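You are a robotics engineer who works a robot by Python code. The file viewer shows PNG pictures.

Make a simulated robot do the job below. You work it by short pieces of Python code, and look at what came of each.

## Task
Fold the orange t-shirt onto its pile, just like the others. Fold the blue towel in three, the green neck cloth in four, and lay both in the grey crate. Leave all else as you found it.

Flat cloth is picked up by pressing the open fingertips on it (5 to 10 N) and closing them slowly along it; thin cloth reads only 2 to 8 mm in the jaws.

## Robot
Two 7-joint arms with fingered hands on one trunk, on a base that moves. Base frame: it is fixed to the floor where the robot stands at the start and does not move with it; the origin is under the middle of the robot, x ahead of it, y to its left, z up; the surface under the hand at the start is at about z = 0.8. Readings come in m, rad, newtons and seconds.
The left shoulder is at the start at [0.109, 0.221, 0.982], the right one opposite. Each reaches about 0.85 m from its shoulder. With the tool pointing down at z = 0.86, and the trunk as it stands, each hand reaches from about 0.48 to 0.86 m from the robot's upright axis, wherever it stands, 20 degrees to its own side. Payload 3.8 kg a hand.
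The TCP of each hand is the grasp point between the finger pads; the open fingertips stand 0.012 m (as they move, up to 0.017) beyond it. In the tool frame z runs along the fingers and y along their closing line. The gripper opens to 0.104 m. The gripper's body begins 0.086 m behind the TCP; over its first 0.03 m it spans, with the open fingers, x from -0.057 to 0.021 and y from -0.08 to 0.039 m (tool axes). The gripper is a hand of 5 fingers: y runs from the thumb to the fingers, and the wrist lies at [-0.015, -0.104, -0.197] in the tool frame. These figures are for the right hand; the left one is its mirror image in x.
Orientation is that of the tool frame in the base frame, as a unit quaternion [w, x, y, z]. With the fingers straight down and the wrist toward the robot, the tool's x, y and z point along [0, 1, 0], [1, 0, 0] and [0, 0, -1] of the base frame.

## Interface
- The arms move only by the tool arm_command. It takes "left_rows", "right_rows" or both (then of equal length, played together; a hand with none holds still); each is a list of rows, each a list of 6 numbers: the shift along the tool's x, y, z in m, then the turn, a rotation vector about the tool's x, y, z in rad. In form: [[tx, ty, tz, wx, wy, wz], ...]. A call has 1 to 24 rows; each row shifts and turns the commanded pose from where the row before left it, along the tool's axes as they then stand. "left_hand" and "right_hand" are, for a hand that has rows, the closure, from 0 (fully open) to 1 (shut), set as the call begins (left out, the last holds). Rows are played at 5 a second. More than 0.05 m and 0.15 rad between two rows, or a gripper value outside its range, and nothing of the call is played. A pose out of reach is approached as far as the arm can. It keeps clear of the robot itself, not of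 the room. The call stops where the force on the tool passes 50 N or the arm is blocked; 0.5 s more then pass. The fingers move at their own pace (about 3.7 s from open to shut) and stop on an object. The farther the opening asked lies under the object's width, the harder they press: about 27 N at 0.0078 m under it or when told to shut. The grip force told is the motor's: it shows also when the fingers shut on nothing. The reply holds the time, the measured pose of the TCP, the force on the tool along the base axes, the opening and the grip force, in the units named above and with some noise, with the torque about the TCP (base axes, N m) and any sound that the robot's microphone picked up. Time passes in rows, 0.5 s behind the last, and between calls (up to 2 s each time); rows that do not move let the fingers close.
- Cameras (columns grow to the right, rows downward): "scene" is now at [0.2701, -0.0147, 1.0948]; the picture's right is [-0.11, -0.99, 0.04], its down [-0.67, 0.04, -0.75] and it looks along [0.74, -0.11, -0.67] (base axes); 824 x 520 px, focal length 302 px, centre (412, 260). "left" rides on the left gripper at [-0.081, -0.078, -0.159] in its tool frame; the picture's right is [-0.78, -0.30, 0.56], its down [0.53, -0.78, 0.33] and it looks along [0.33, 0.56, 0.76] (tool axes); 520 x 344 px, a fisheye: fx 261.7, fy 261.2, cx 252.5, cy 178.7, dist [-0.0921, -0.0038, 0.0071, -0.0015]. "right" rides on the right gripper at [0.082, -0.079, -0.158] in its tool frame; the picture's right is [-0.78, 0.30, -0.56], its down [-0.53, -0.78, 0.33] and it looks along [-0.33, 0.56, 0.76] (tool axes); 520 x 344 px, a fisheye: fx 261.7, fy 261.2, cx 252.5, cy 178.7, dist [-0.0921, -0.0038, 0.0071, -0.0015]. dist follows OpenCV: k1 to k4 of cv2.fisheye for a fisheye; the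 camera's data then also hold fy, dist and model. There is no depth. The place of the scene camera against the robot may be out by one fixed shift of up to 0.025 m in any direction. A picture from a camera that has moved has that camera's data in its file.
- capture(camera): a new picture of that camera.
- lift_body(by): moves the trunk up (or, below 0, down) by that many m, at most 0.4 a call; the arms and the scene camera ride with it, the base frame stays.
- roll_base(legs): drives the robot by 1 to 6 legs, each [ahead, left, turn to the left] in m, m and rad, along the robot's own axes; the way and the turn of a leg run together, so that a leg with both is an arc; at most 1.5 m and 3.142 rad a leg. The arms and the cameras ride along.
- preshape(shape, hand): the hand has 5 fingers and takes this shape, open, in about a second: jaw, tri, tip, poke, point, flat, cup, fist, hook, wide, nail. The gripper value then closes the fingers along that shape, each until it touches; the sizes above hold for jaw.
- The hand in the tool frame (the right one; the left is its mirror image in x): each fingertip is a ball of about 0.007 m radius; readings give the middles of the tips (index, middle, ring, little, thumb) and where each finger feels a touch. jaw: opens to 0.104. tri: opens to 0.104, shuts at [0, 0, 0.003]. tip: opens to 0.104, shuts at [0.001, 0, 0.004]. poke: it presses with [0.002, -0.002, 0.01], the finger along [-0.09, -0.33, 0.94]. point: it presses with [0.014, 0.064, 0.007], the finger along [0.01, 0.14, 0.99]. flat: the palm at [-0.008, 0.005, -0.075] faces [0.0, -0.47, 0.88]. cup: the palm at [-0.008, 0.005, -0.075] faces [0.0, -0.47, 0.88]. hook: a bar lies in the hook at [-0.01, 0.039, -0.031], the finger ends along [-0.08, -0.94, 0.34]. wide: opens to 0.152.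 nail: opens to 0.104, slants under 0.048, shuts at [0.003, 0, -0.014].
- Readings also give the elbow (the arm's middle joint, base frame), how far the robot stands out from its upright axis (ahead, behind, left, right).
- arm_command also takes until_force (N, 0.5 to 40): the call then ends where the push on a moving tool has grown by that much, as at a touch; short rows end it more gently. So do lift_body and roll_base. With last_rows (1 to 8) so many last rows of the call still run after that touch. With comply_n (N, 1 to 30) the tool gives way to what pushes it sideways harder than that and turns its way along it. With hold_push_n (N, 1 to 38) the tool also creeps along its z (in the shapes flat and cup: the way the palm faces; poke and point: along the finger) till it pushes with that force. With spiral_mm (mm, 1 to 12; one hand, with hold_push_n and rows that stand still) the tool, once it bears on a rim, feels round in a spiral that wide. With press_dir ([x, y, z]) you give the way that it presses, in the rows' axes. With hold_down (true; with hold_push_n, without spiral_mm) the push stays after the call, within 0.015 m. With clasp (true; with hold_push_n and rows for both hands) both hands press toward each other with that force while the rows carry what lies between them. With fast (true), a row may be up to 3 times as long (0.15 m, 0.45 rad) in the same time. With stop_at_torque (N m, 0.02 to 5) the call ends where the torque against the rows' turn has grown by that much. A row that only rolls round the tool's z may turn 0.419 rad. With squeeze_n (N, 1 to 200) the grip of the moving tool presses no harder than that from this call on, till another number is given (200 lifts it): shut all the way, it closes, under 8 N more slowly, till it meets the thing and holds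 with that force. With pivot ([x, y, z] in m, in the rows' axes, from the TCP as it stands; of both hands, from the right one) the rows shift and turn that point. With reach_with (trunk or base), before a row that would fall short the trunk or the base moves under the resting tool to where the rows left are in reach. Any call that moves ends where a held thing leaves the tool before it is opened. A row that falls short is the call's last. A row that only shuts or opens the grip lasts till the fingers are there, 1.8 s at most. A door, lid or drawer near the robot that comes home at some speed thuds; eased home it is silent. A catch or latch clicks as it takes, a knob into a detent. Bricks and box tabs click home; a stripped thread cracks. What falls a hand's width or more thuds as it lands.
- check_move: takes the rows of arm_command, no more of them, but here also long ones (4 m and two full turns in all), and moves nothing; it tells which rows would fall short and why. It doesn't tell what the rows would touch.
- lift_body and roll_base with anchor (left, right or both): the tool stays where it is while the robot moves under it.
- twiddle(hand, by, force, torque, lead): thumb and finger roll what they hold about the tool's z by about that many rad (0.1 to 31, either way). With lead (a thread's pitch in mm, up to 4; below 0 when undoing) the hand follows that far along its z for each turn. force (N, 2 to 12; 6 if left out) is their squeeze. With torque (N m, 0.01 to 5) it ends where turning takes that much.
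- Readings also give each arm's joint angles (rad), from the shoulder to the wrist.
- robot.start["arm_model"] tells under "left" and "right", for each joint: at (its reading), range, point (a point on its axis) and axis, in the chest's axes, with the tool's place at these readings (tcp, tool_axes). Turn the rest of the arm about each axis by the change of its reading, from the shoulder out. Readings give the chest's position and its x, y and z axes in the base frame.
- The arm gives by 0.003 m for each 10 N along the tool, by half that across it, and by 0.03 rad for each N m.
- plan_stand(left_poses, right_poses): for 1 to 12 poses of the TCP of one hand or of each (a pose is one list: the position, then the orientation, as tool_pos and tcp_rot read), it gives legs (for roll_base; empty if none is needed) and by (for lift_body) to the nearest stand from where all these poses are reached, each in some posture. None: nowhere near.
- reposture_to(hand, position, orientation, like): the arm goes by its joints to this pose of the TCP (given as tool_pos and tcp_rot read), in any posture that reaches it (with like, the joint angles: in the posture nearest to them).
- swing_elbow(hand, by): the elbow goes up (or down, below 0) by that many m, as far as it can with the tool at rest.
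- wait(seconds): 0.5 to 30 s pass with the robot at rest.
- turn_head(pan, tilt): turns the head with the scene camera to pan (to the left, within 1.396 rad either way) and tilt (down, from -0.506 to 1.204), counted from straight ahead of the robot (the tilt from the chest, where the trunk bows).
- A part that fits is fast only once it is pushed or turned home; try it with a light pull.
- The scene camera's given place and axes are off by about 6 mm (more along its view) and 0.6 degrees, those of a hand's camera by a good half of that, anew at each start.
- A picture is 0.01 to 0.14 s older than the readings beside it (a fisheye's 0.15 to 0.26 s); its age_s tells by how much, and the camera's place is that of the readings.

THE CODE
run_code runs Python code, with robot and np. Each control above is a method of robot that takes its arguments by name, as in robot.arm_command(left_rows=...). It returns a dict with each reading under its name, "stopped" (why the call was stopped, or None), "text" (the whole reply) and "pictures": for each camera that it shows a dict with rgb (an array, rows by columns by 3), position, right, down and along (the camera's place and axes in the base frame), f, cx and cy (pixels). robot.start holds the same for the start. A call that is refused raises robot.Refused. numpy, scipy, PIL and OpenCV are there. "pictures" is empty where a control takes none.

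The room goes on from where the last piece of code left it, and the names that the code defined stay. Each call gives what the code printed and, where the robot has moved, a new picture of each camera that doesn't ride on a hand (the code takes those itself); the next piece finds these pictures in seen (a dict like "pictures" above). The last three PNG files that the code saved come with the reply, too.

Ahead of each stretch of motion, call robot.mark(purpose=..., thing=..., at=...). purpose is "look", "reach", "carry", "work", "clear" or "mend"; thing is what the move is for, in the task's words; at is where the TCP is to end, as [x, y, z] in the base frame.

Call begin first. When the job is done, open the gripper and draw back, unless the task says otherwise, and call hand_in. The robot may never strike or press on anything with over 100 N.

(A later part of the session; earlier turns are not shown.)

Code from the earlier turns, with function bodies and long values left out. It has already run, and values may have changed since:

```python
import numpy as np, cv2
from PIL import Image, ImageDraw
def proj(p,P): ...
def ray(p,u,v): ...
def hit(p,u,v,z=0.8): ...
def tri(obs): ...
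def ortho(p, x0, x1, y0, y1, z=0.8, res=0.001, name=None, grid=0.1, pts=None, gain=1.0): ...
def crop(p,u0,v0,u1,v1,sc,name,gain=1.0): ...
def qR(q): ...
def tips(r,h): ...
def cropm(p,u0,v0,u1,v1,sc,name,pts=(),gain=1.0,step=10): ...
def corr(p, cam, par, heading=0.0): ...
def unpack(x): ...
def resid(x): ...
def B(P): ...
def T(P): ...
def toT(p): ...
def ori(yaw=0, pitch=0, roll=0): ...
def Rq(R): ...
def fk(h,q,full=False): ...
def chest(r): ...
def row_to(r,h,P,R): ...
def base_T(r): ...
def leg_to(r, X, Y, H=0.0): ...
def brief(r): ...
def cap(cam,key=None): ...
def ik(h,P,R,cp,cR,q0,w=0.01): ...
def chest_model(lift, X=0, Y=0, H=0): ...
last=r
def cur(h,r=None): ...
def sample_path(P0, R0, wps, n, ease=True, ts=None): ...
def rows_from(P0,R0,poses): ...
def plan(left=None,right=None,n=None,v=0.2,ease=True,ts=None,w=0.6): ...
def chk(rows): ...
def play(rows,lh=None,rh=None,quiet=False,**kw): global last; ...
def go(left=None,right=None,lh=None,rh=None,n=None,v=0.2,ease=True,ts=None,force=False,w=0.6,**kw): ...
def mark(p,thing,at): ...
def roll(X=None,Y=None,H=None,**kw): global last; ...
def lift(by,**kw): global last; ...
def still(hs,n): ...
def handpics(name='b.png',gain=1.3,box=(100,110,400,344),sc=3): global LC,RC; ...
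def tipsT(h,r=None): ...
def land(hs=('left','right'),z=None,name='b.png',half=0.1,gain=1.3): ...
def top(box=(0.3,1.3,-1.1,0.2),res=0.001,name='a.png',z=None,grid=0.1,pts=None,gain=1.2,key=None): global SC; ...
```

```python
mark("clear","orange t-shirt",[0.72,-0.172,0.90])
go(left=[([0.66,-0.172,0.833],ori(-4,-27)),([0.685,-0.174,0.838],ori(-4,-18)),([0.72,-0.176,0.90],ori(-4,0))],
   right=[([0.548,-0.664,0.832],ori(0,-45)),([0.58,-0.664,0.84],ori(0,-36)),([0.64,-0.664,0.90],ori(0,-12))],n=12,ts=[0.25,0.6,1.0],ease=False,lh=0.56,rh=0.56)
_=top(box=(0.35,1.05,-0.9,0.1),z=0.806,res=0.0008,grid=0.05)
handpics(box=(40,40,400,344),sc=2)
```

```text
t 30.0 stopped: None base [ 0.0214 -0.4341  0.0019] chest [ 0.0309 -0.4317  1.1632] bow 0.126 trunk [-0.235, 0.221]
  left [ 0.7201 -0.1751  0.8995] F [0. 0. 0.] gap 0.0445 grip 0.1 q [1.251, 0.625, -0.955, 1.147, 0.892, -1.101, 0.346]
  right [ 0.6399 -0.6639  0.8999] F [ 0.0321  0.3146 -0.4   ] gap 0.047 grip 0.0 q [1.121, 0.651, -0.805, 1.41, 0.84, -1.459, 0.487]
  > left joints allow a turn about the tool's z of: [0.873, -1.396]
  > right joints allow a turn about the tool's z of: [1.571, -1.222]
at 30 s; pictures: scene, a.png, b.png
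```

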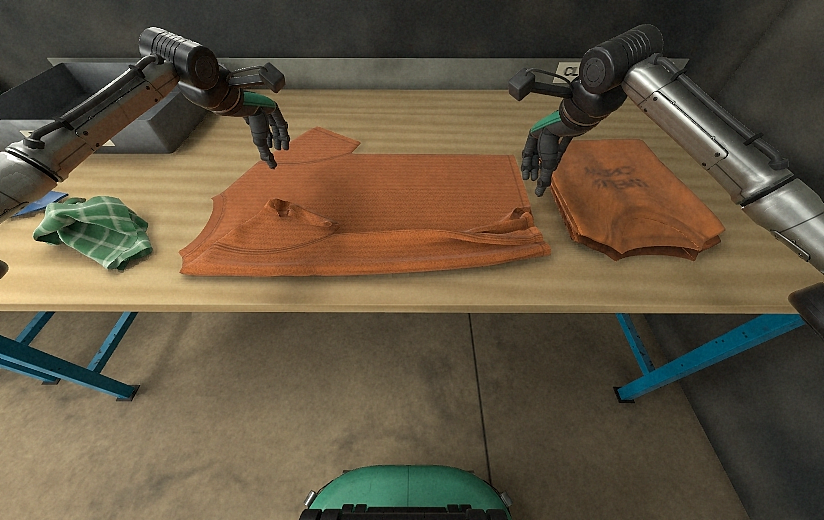

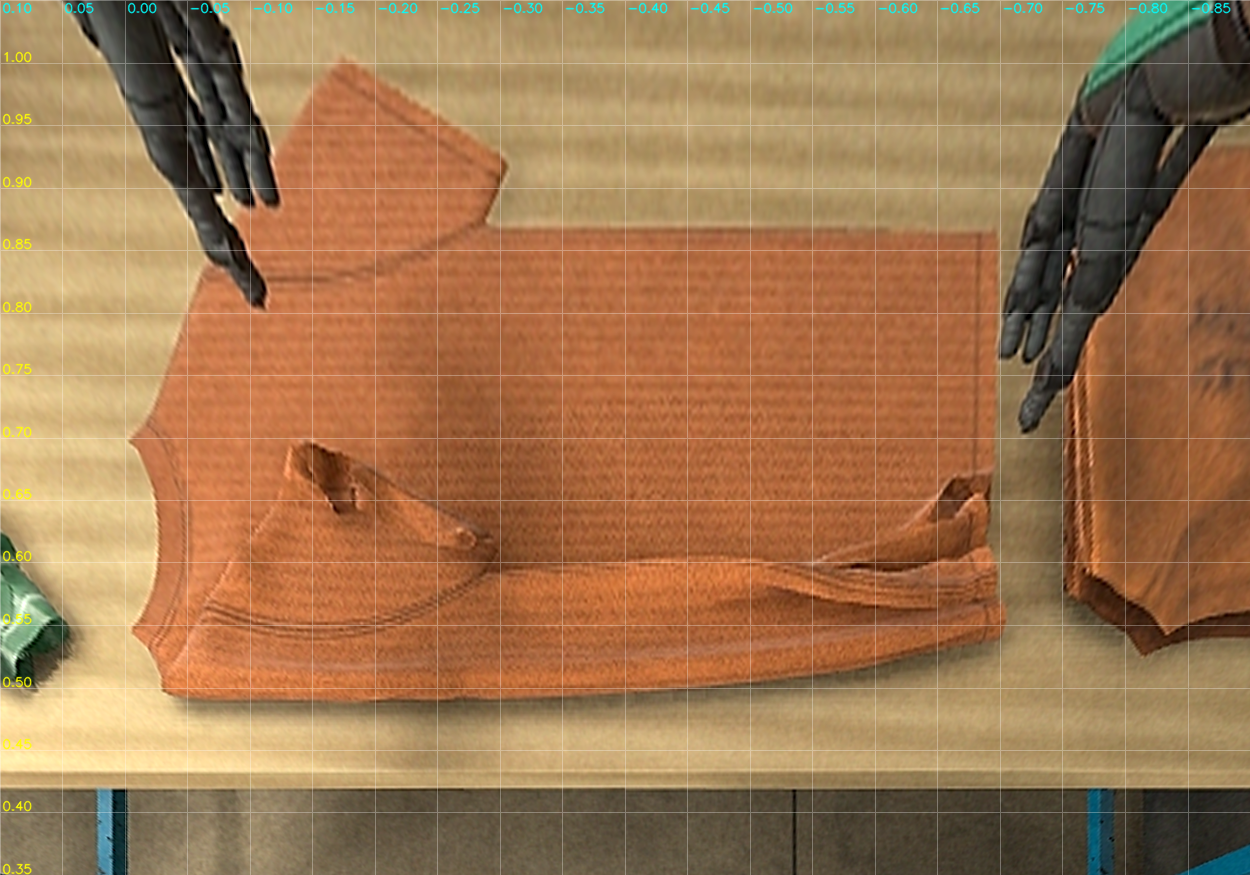

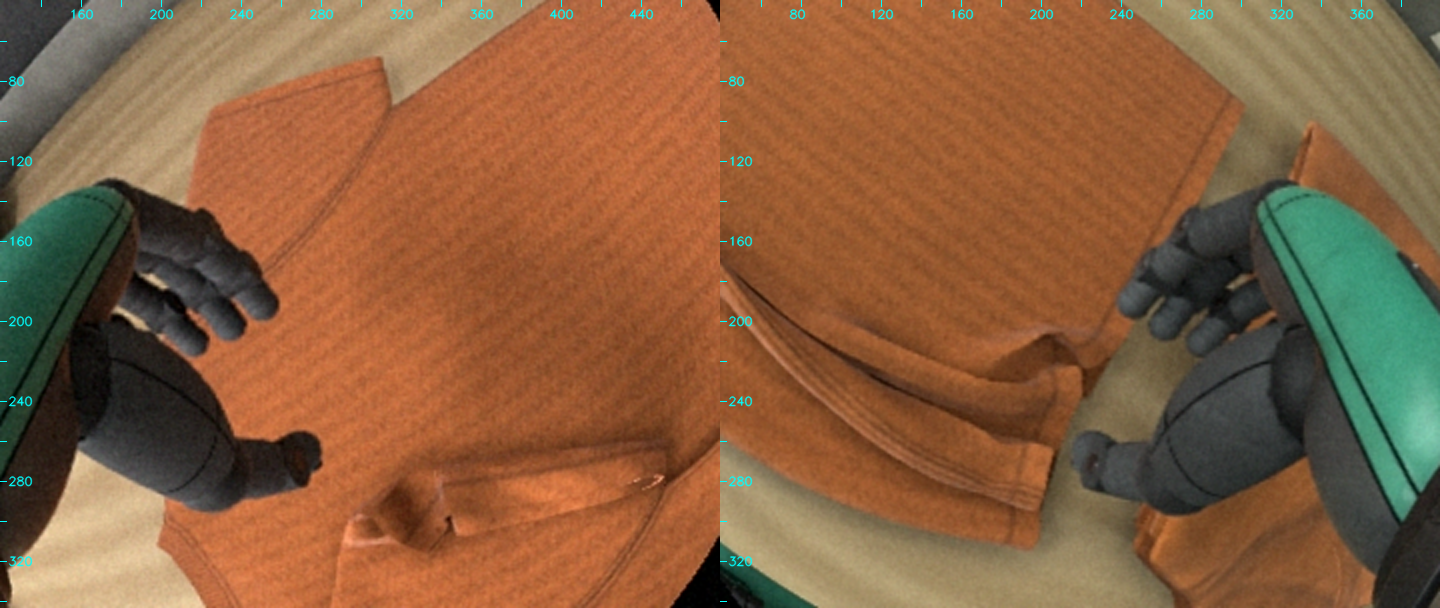

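```python
a=cropm(SC,440,185,570,285,7,None,gain=1.3);b=cropm(SC,230,185,360,285,7,None,gain=1.3)
Image.fromarray(np.hstack([b,a])).save('a.png')
a=cropm(RC,40,170,260,330,4,None,gain=1.5);b=cropm(LC,270,184,490,344,4,None,gain=1.3)
Image.fromarray(np.hstack([b,a])).save('b.png')
ortho(RC,0.45,0.75,-0.78,-0.38,z=0.81,res=0.0004,name='c.png',grid=0.02,gain=1.5);
```

```text
at 30 s; pictures: a.png, b.png, c.png
```

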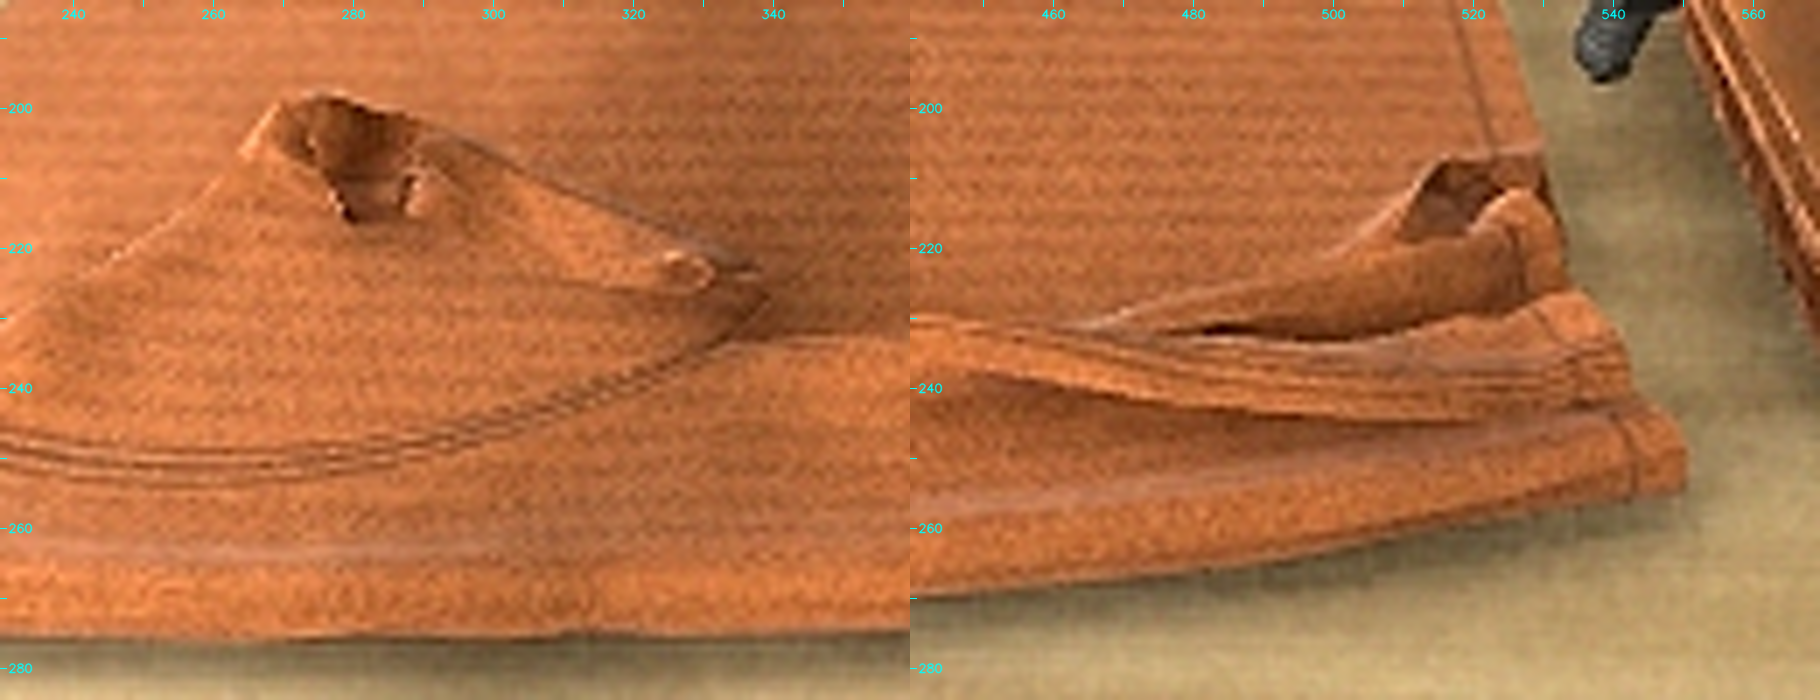

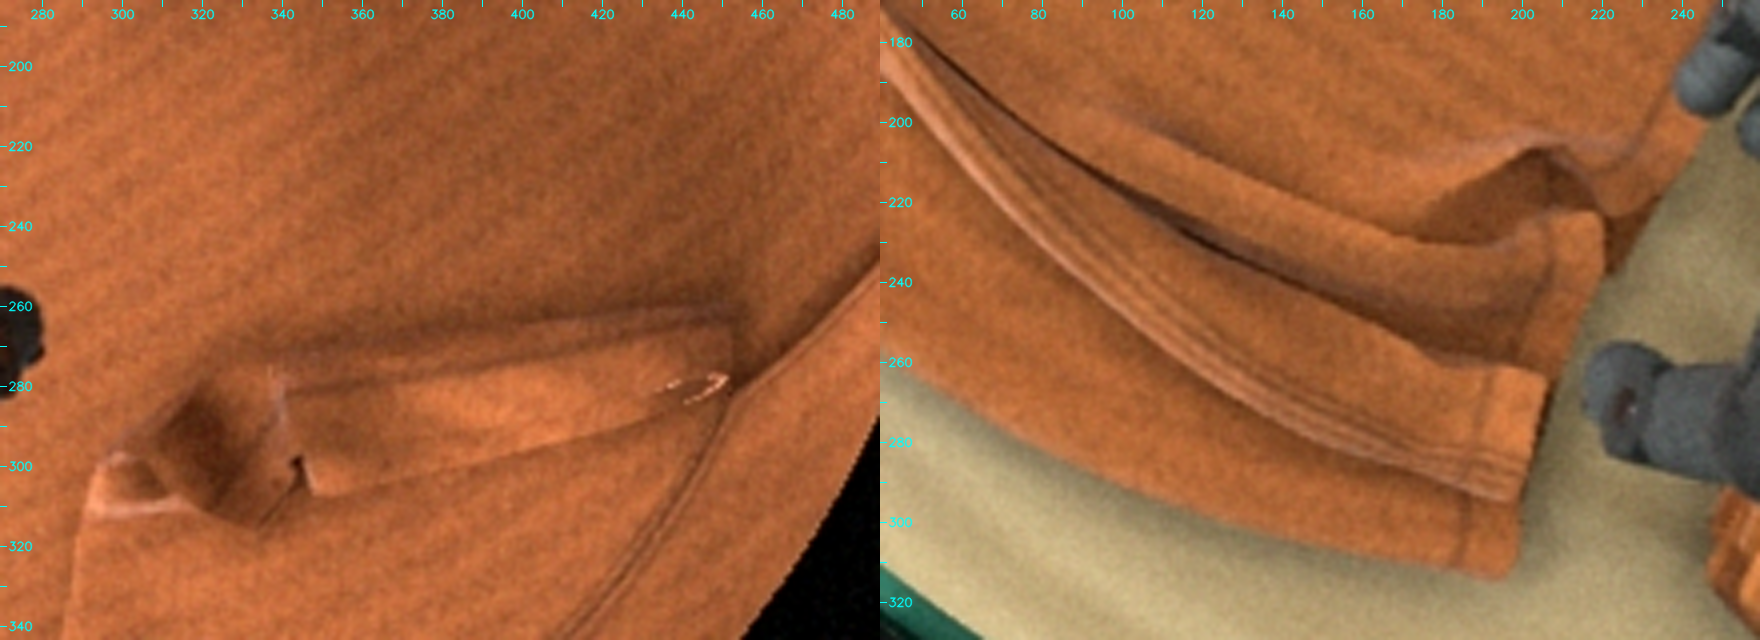

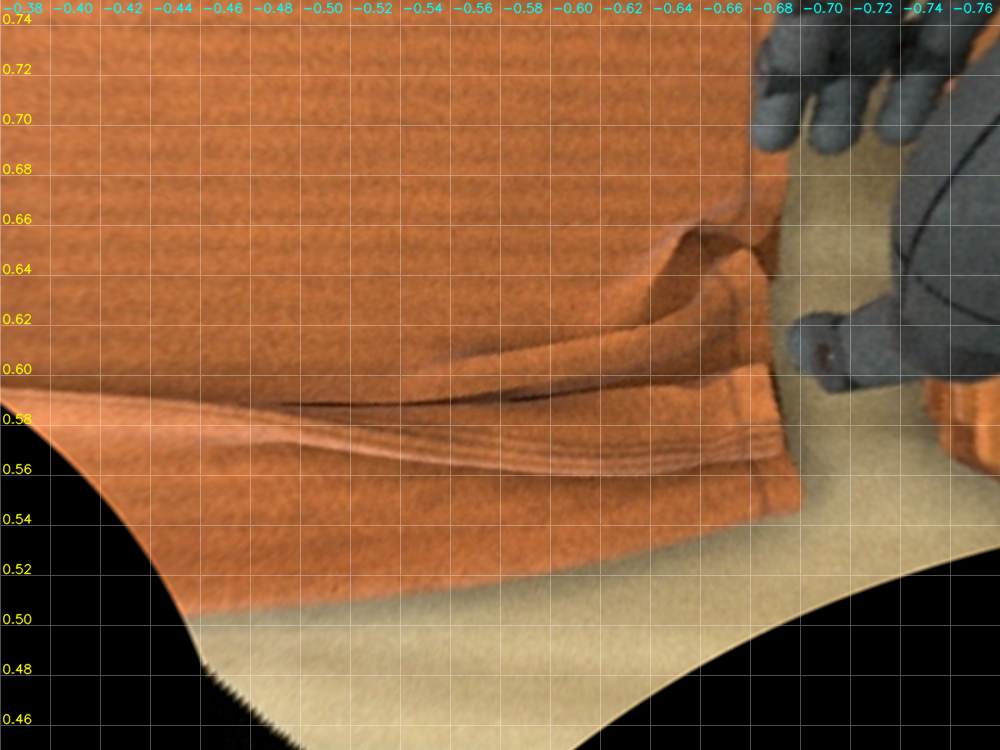

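```python
def tcp_for(h,tip_i,P,R,tl=None):
    tl=np.array(last[h+'_fingertips'][tip_i]) if tl is None else np.array(tl)
    return np.array(P)-R.apply(tl)
RR=ori(0,20);RL=ori(-25,22)
PRt=tcp_for('right',4,[0.549,-0.672,0.825],RR)
PLt=tcp_for('left',4,[0.590,-0.175,0.830],RL)
mark("mend","orange t-shirt",PRt)
go(right=[(PRt+[0.0,0,0.035],ori(0,12)),(PRt,RR)],left=[(PLt+[0.01,0,0.04],ori(-20,15)),(PLt,RL)],v=0.2)
land(z=0.81)
```

```text
t 31.7 stopped: None base [ 0.0215 -0.4341  0.0019] chest [ 0.0306 -0.4314  1.1636] bow 0.125 trunk [-0.235, 0.221]
  left [ 0.6149 -0.1862  0.8445] F [ 0.1412 -0.1734  0.1   ] gap 0.0445 grip 0.1 q [0.766, 1.112, -0.923, 1.744, 0.962, -0.394, 0.241]
  right [ 0.5775 -0.6712  0.8387] F [0.  0.  0.5] gap 0.047 grip 0.1 q [0.541, 1.033, -0.764, 2.012, 0.182, -0.897, 1.08]
  > left joints allow a turn about the tool's z of: [0.0, -4.014]
  > right joints allow a turn about the tool's z of: [2.618, -0.698]
at 32 s; pictures: scene, b.png
```

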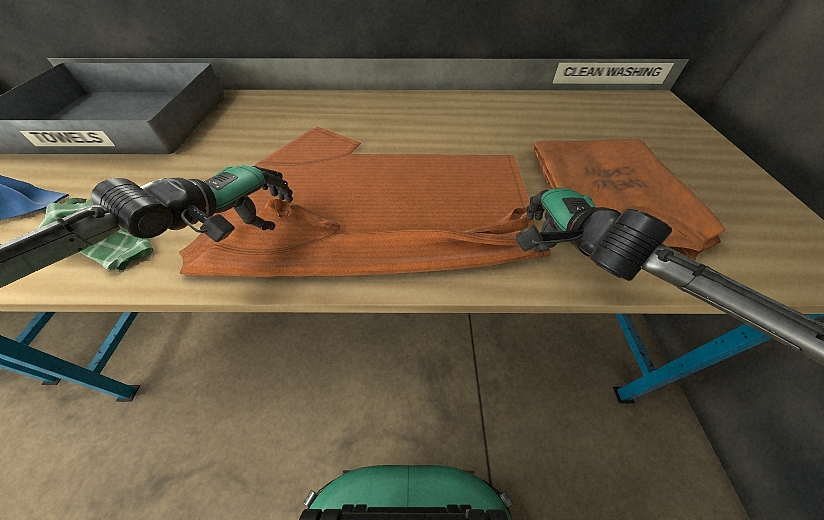

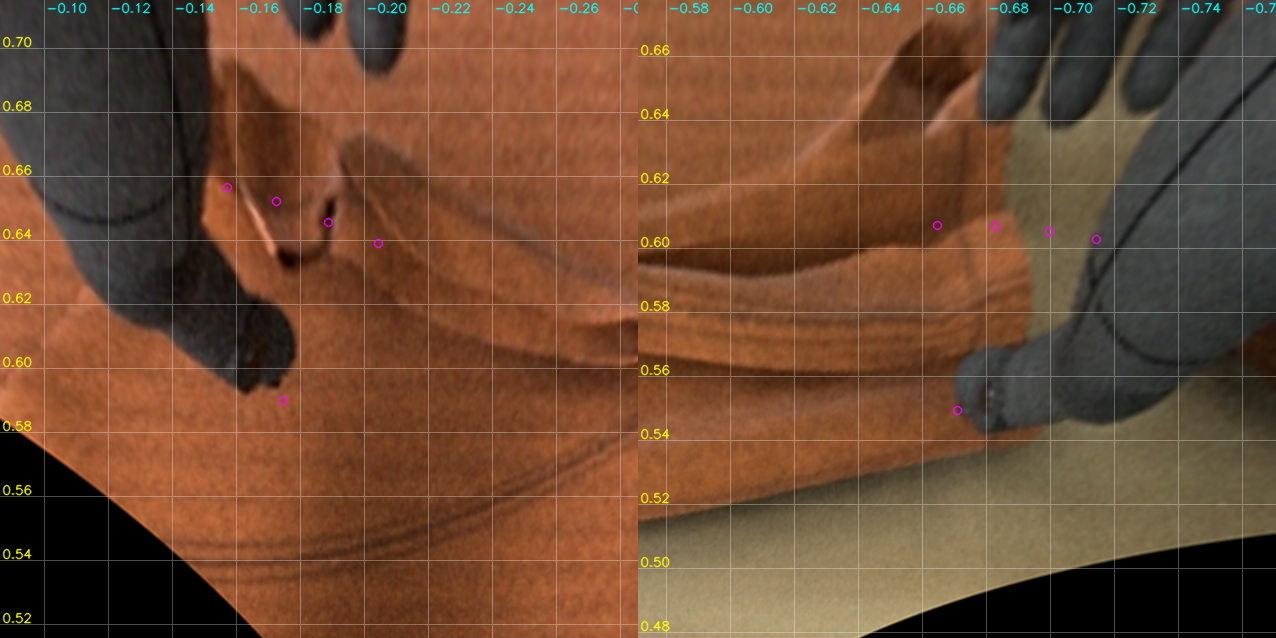

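```python
P,R=cur('right')
pd=[float(v) for v in R.inv().apply([0,0,-1])]
mark("mend","orange t-shirt",P+[-0.053,0,-0.012])
ps=[(P+[0.001,0,-0.008],R)]*4+[(P+[0.001-d,0,-0.008],R) for d in (0.005,0.014,0.026,0.038,0.048,0.054)]
play({'right':rows_from(P,R,ps)},hold_push_n=4,press_dir=pd)
_=top(box=(0.35,1.05,-0.9,0.1),z=0.806,res=0.0008,grid=0.05)
land(z=0.81,half=0.14)
```

```text
t 34.1 stopped: None base [ 0.0215 -0.4341  0.0019] chest [ 0.0305 -0.4313  1.1636] bow 0.125 trunk [-0.235, 0.221]
  left [ 0.6151 -0.1857  0.8442] F [ 0.163 -0.271  0.3  ] gap 0.0445 grip 0.1 q [0.77, 1.11, -0.925, 1.74, 0.965, -0.396, 0.237]
  right [ 0.525  -0.6713  0.8291] F [1.4857 0.2296 4.2   ] gap 0.0466 grip 0.1 q [0.372, 1.152, -0.723, 2.175, 0.065, -0.909, 1.227]
  > right joints allow a turn about the tool's z of: [2.094, -0.698]
at 34 s; pictures: scene, a.png, b.png
```

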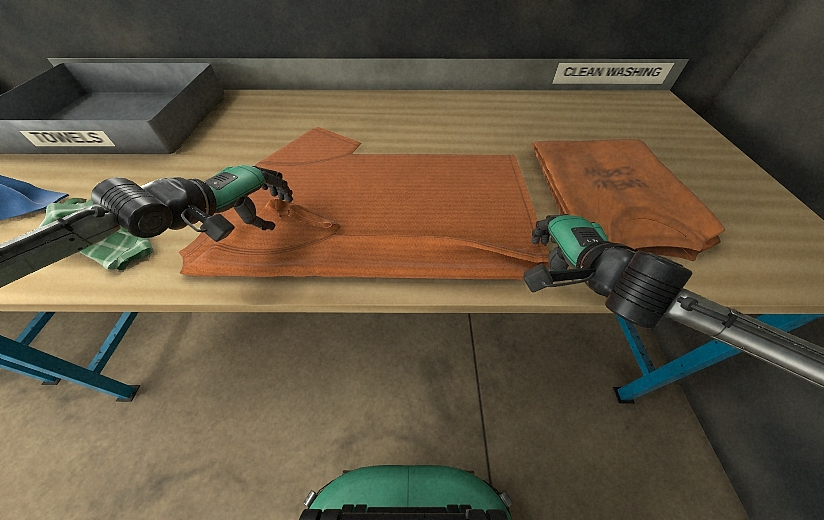

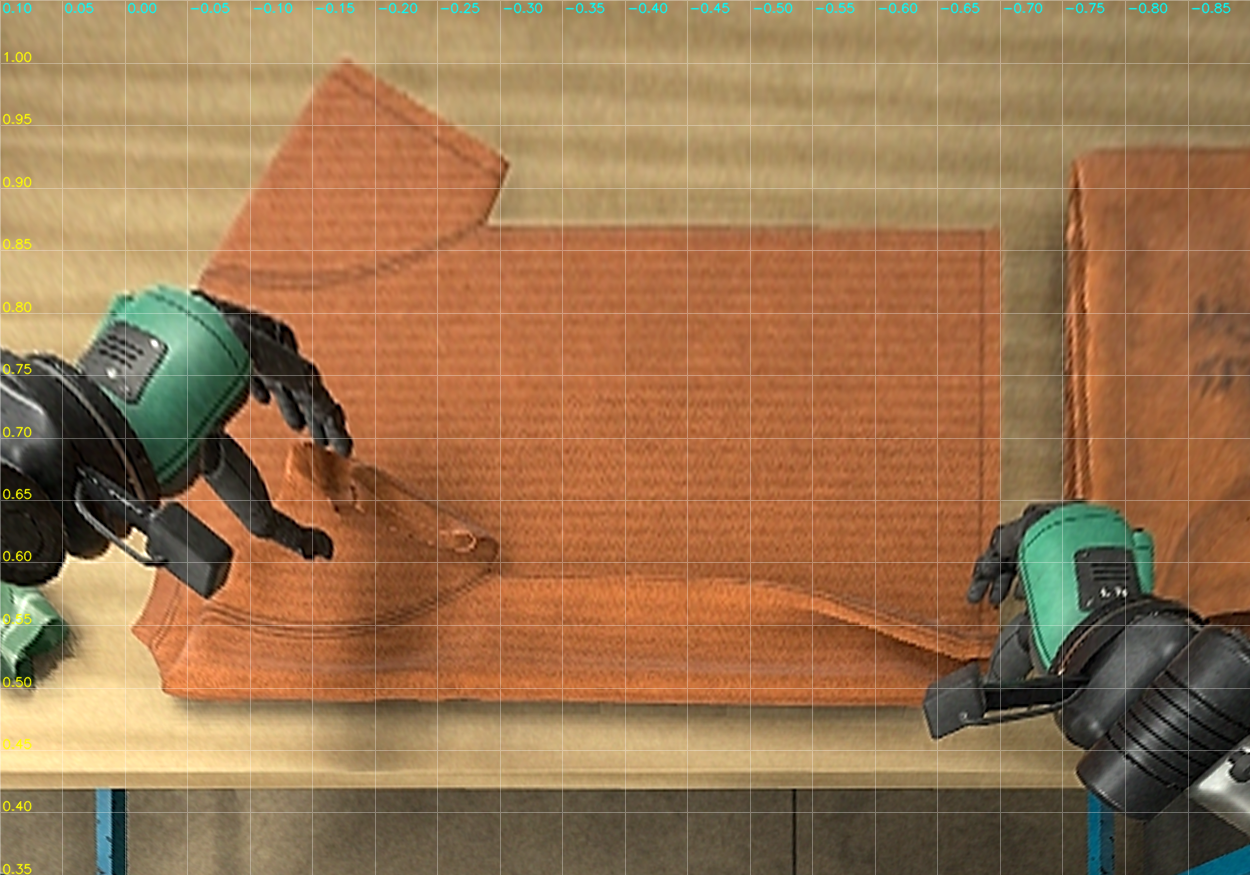

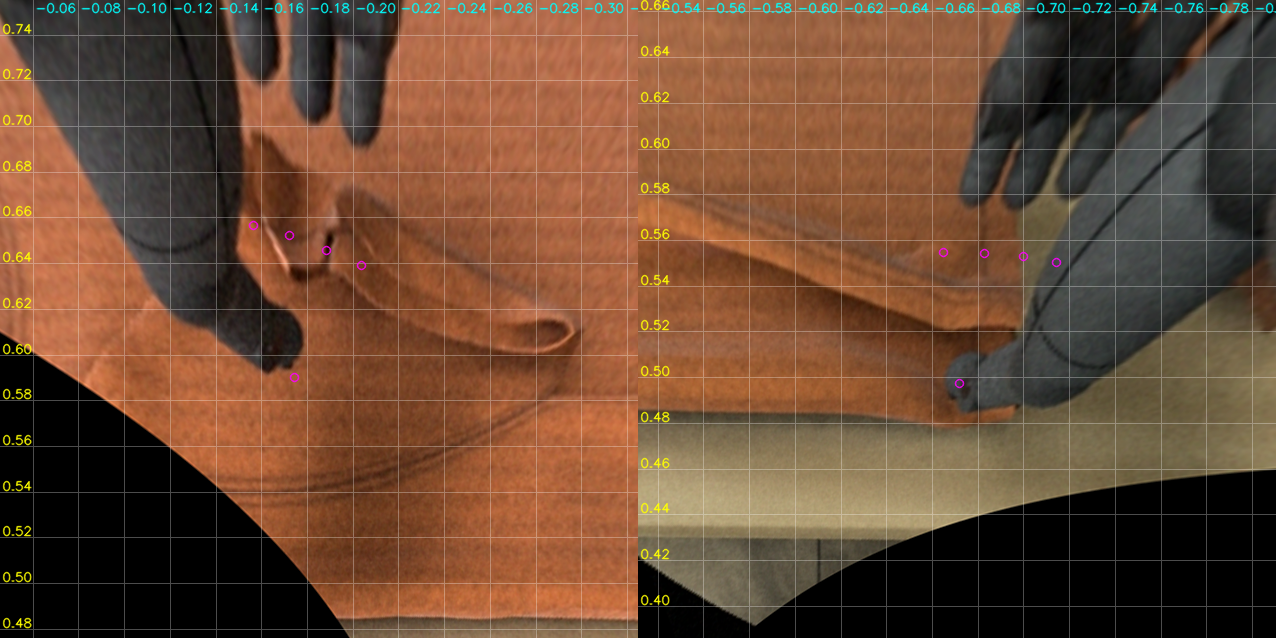

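```python
PR_,RR=cur('right');PL_,RL=cur('left')
print(tipsT('right')[4],tipsT('left')[4])
dL=np.array([np.cos(np.radians(-22)),np.sin(np.radians(-22)),0])
mark("mend","orange t-shirt",PR_+[0.10,0,0.03])
go(right=[(PR_+[0.0,0,0.013],RR),(PR_+[0.04,0,0.012],RR),(PR_+[0.08,0,0.011],RR),(PR_+[0.11,0,0.03],RR)],
   left=[(PL_+[0,0,-0.011]+0.012*dL,RL),(PL_+[0,0,-0.012]+0.05*dL,RL),(PL_+[0,0,-0.010]+0.10*dL,RL),(PL_+[0,0,0.008]+0.14*dL,RL)],n=14,ts=[0.2,0.48,0.76,1.0],ease=False)
_=top(box=(0.35,1.05,-0.9,0.1),z=0.806,res=0.0008,grid=0.05)
land(z=0.81,half=0.14)
```

```text
[ 0.4975 -0.6716  0.8164] [ 0.5902 -0.1741  0.8302]
t 37.3 stopped: None base [ 0.0215 -0.4341  0.0019] chest [ 0.031  -0.4317  1.1636] bow 0.126 trunk [-0.235, 0.221]
  left [ 0.7454 -0.2391  0.8515] F [-0.1516 -0.2388  0.1   ] gap 0.0445 grip 0.2 q [1.089, 0.641, -1.011, 1.141, 1.187, -0.483, -0.134]
  right [ 0.6345 -0.6717  0.857 ] F [-0.163  0.271  0.3  ] gap 0.0466 grip 0.1 q [0.686, 0.895, -0.756, 1.824, 0.295, -0.895, 0.902]
  > left joints allow a turn about the tool's z of: [0.0, 0.0]
  > right joints allow a turn about the tool's z of: [3.316, -3.491]
at 37 s; pictures: scene, a.png, b.png
```

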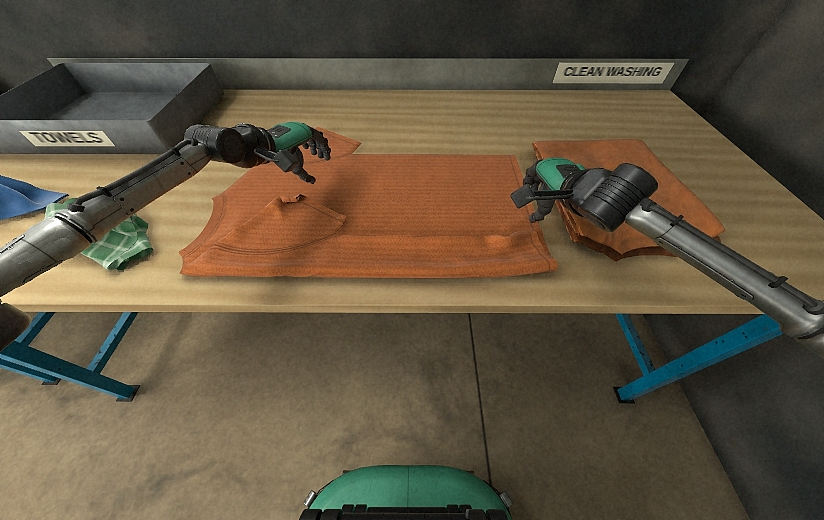

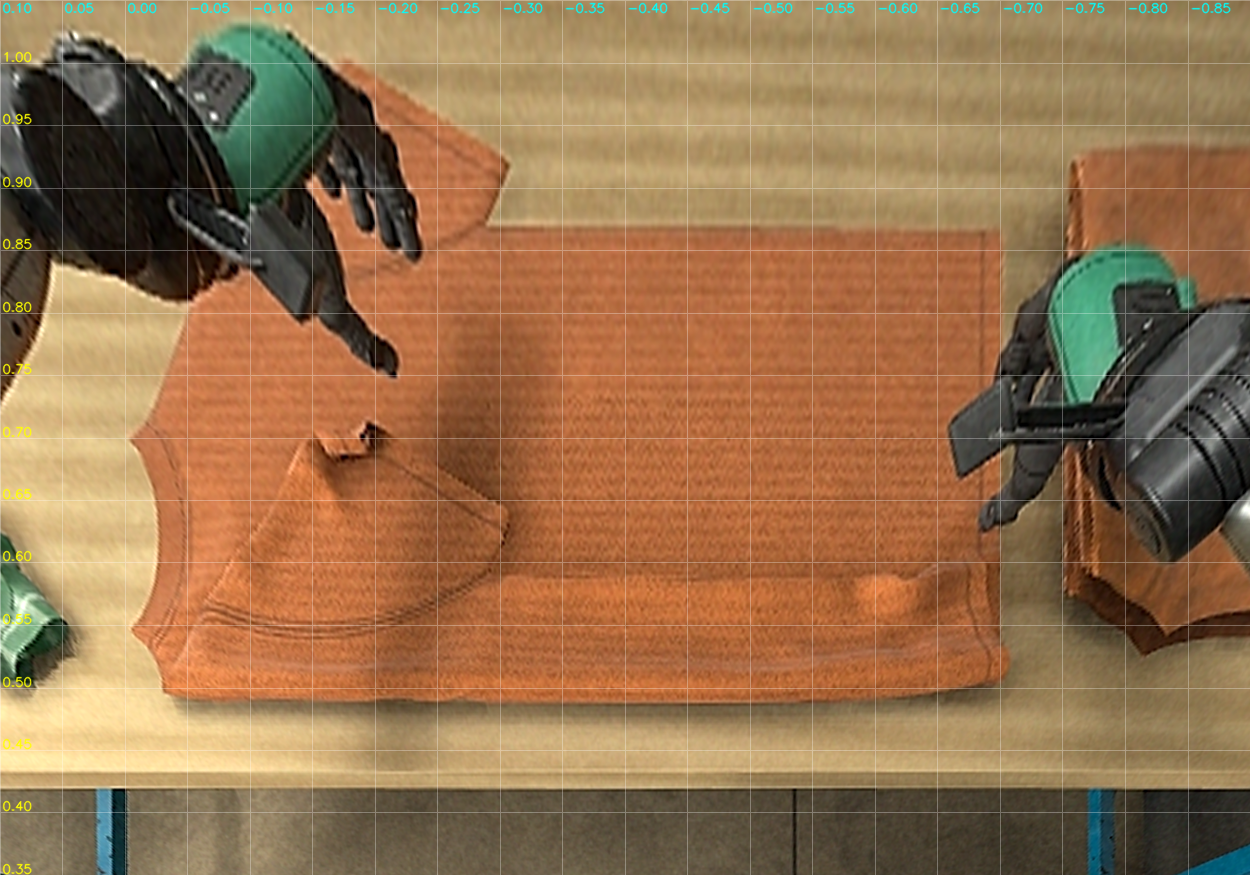

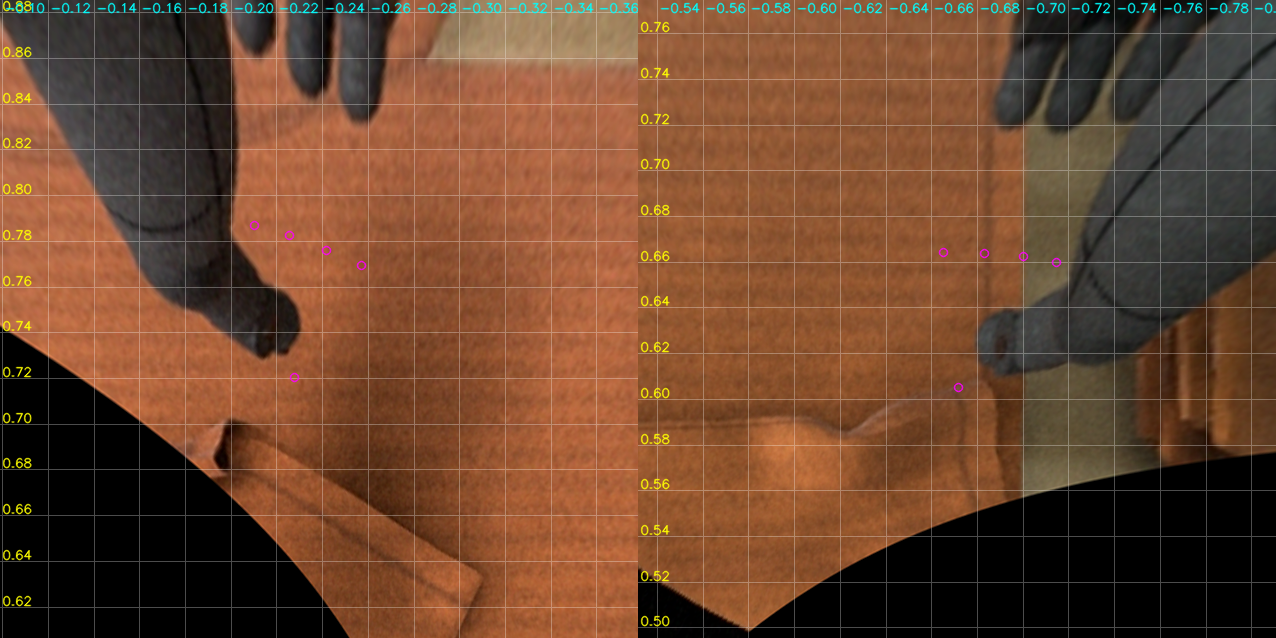

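```python
mark("reach","orange t-shirt",[0.975,-0.178,0.83])
roll(X=0.232)
_=top(box=(0.35,1.15,-0.9,0.1),z=0.803,res=0.0008,grid=0.05)
for x in(0.96,0.975,0.985):
  for yaw in(0,10):
    print(x,yaw,chk(plan(left=[([x,-0.178,0.85],ori(yaw,2)),([x,-0.178,0.81],ori(yaw,2))])))
```

```text
t 39.8 stopped: None base [ 0.2297 -0.4358 -0.0001] chest [ 0.2406 -0.4322  1.1638] bow 0.125 trunk [-0.236, 0.22]
  left [ 0.9551 -0.2402  0.8523] F [ 0.0436 -0.1952  0.2   ] gap 0.0445 grip 0.0 q [1.087, 0.641, -1.011, 1.141, 1.183, -0.482, -0.133]
  right [ 0.8437 -0.6724  0.8574] F [0.0103 0.4122 0.2   ] gap 0.0466 grip 0.0 q [0.686, 0.895, -0.756, 1.822, 0.293, -0.895, 0.904]
0.96 0 every row is in reach
0.96 10 every row is in reach
0.975 0 every row is in reach
0.975 10 every row is in reach
0.985 0 every row is in reach
0.985 10 every row is in reach
at 40 s; pictures: scene, a.png
```

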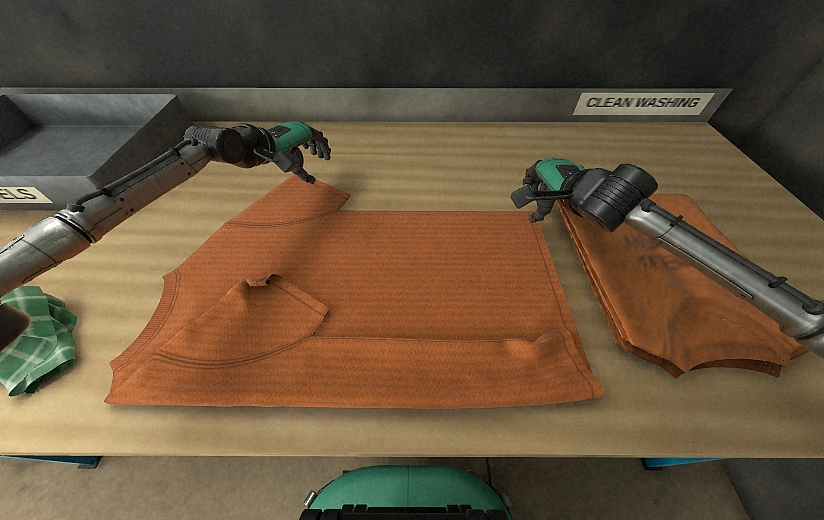

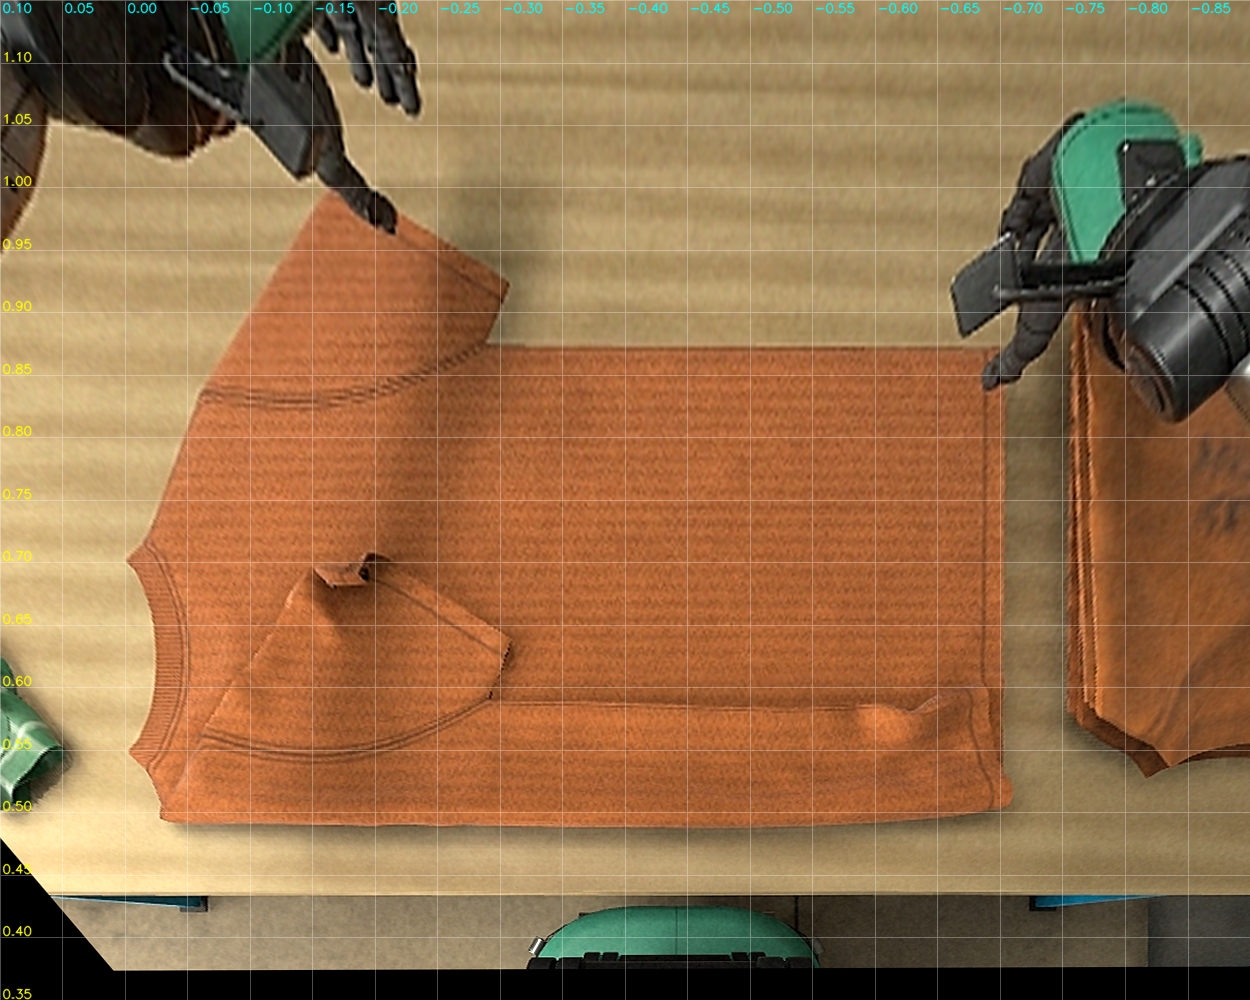

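```python
go(left=[([0.976,-0.177,0.826],ori(10,2))],right=[([0.850,-0.672,0.83],ori(0,2))],lh=0.76,rh=0.76,v=0.12,w=0.7)
land(half=0.08)
```

```text
t 41.7 stopped: None base [ 0.2295 -0.4358 -0.0001] chest [ 0.241  -0.4321  1.1638] bow 0.125 trunk [-0.236, 0.22]
  left [ 0.9763 -0.1768  0.8256] F [ 0.217 -0.054  0.1  ] gap 0.0246 grip 0.0 q [1.267, 0.377, -1.011, 0.719, 0.688, -0.906, 0.546]
  right [ 0.8501 -0.6716  0.8304] F [-0.1412  0.1734  0.2   ] gap 0.025 grip 0.1 q [0.876, 0.764, -0.815, 1.578, 0.63, -1.105, 0.637]
  > left joints allow a turn about the tool's z of: [0.524, -0.524]
  > right joints allow a turn about the tool's z of: [2.094, -1.745]
at 42 s; pictures: scene, b.png
```

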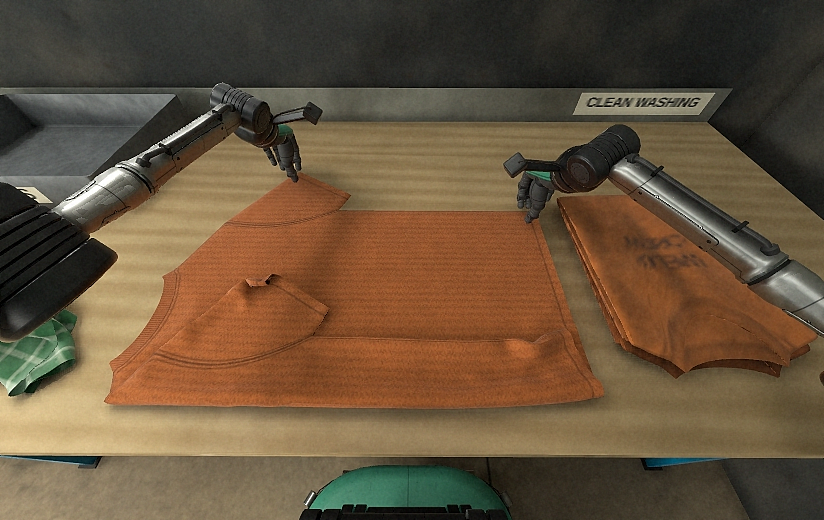

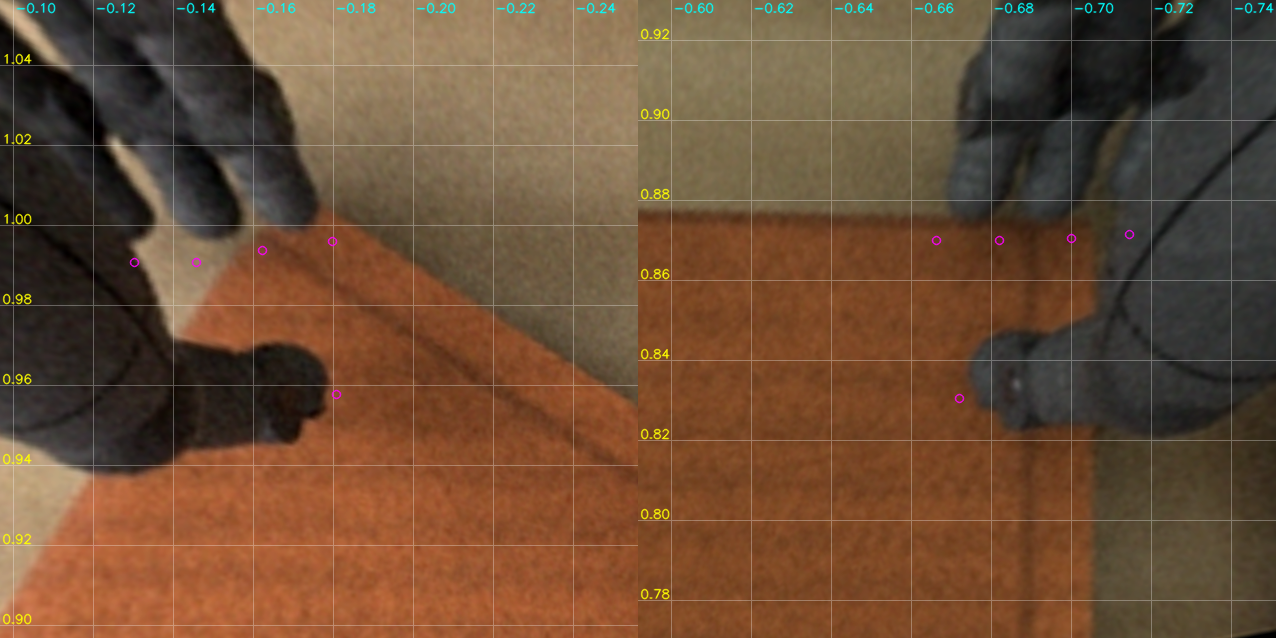

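```python
def pinch(targets,shift=None,F=7,n=7,pre=4):
    # targets: {hand:(P,R or None)} just above touch; shift: {hand: metres along tool y while closing}
    rows=plan(left=[targets['left']] if 'left' in targets else None,right=[targets['right']] if 'right' in targets else None,n=2,ease=False)
    for h in rows: rows[h]+=[[0.0]*6]*pre
    play(rows,hold_push_n=F,quiet=True)
    print({h:(cur(h)[0],last[h+'_wrist_force'][2]) for h in rows},last['stopped'])
    rows={}
    for h in targets:
        sh=(shift or {}).get(h,0.0); k=max(1,int(round(last[h+'_finger_gap']/0.028*5)))
        rows[h]=[[0,sh/k if i<k else 0.0,0,0,0,0] for i in range(n)]
    play(rows,lh=1 if 'left' in targets else None,rh=1 if 'right' in targets else None,hold_push_n=F)
pinch({'left':([0.977,-0.177,0.815],None),'right':([0.852,-0.675,0.819],None)},{'left':-0.012,'right':-0.012})
handpics(box=(140,140,380,320),sc=3)
```

```text
{'left': (array([ 0.9768, -0.1776,  0.8094]), 3.4), 'right': (array([ 0.8521, -0.6747,  0.8179]), 8.8)} None
t 45.3 stopped: None base [ 0.2295 -0.4358 -0.0001] chest [ 0.2394 -0.4326  1.1636] bow 0.124 trunk [-0.236, 0.22]
  left [ 0.9662 -0.1793  0.8106] F [0.4214 1.3238 8.5   ] gap 0.0 grip 26.8 q [1.216, 0.407, -1.009, 0.789, 0.653, -0.894, 0.593]
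  right [ 0.8402 -0.6743  0.8164] F [0.0528 1.139  3.8   ] gap 0.0 grip 27.3 q [0.831, 0.784, -0.812, 1.6, 0.607, -1.075, 0.654]
  > left joints allow a turn about the tool's z of: [0.524, -0.698]
  > right joints allow a turn about the tool's z of: [2.094, -1.745]
at 45 s; pictures: scene, b.png
```

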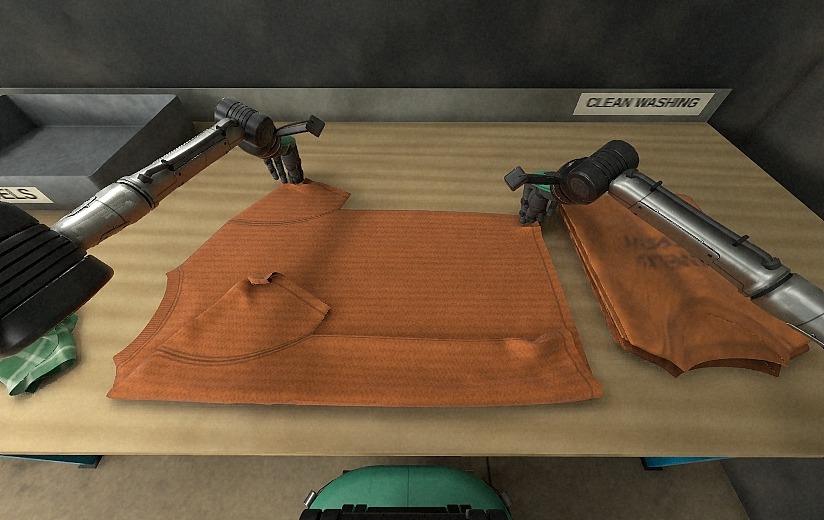

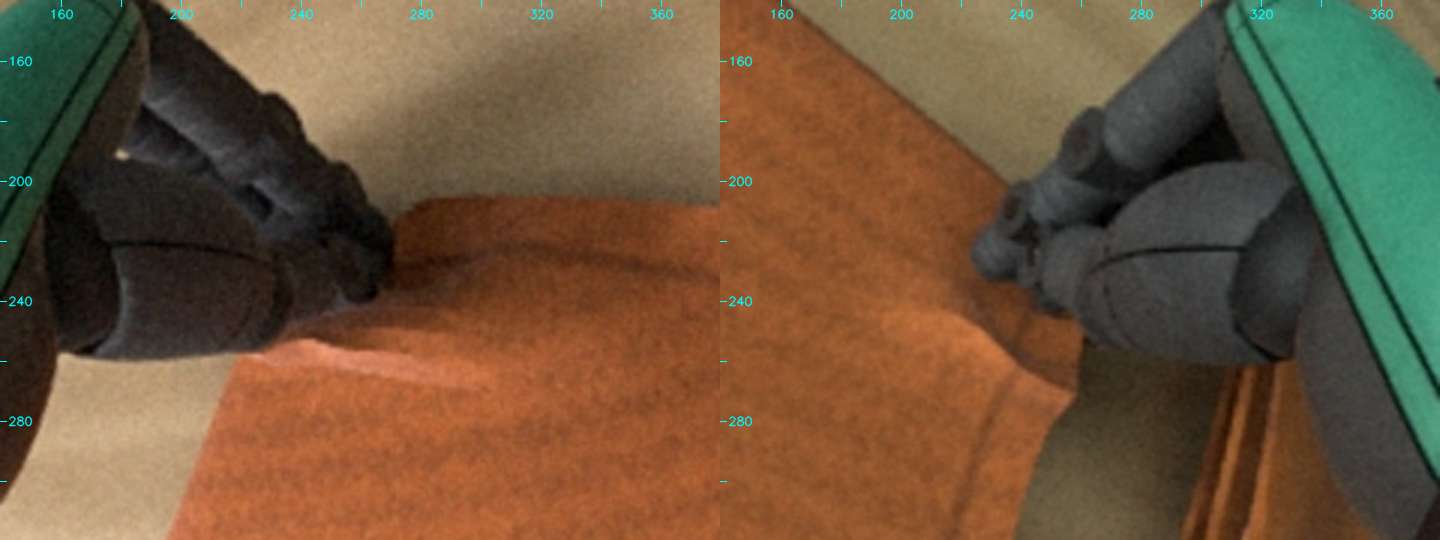

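```python
print(last['left_fingertips'],last['right_fingertips'])
print(last['text'])
```

```text
[[-0.0066, 0.0053, 0.0047], [0.011, 0.0014, 0.0047], [0.0277, 0.0002, 0.0003], [0.0427, 0.0025, -0.013], [0.0011, 0.0008, 0.0021]] [[0.0075, -0.0009, 0.0031], [-0.0119, -0.0001, 0.0042], [-0.0281, -0.0005, 0.0002], [-0.0434, 0.0021, -0.0116], [-0.0019, 0.0045, 0.0014]]
clock: 45.3
left_tool_pos: [0.9038, -0.3857, 0.8106]
left_tcp_rot: [0.015, 0.723, 0.691, 0.014]
left_wrist_force: [0.7, 1.2, 8.5]
left_mean force: [1.66, -0.17, 9.55]
left_ft_torque: [-0.04, -0.07, 0.03]
left_finger_gap: 0.0
left_grasp_force: 26.8
left_shape: jaw
left_fingertips: [[-0.0066, 0.0053, 0.0047], [0.011, 0.0014, 0.0047], [0.0277, 0.0002, 0.0003], [0.0427, 0.0025, -0.013], [0.0011, 0.0008, 0.0021]]
left_joint angles: [1.216, 0.407, -1.009, 0.789, 0.653, -0.894, 0.593]
left_elbow: [0.4953, -0.232, 1.044]
right_tool_pos: [0.6729, -0.8414, 0.8164]
right_tcp_rot: [0.013, 0.781, 0.624, 0.012]
right_wrist_force: [0.3, 1.1, 3.8]
right_mean force: [0.95, 0.77, 6.69]
right_ft_torque: [-0.07, 0.02, -0.01]
right_finger_gap: 0.0
right_grasp_force: 27.3
right_shape: jaw
right_fingertips: [[0.0075, -0.0009, 0.0031], [-0.0119, -0.0001, 0.0042], [-0.0281, -0.0005, 0.0002], [-0.0434, 0.0021, -0.0116], [-0.0019, 0.0045, 0.0014]]
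right_joint angles: [0.831, 0.784, -0.812, 1.6, 0.607, -1.075, 0.654]
right_elbow: [0.2448, -0.92, 1.003]
left joints allow a turn about the tool's z of: [0.524, -0.698]
right joints allow a turn about the tool's z of: [2.094, -1.745]
trunk travel left (down, up): [-0.236, 0.22]
robot x, y, heading: [0.1289, -0.4754, -0.22]
stands out: [0.78, 0.38, 0.39, 0.49]
chest position: [0.1393, -0.4744, 1.1636]
chest axes: [[0.9681, -0.2163, -0.1269], [0.2181, 0.9759, 0.0001], [0.1238, -0.0278, 0.9919]]
head pan, tilt: [0.002, 0.782]
at 45 s; pictures: none, as the robot has not moved
```

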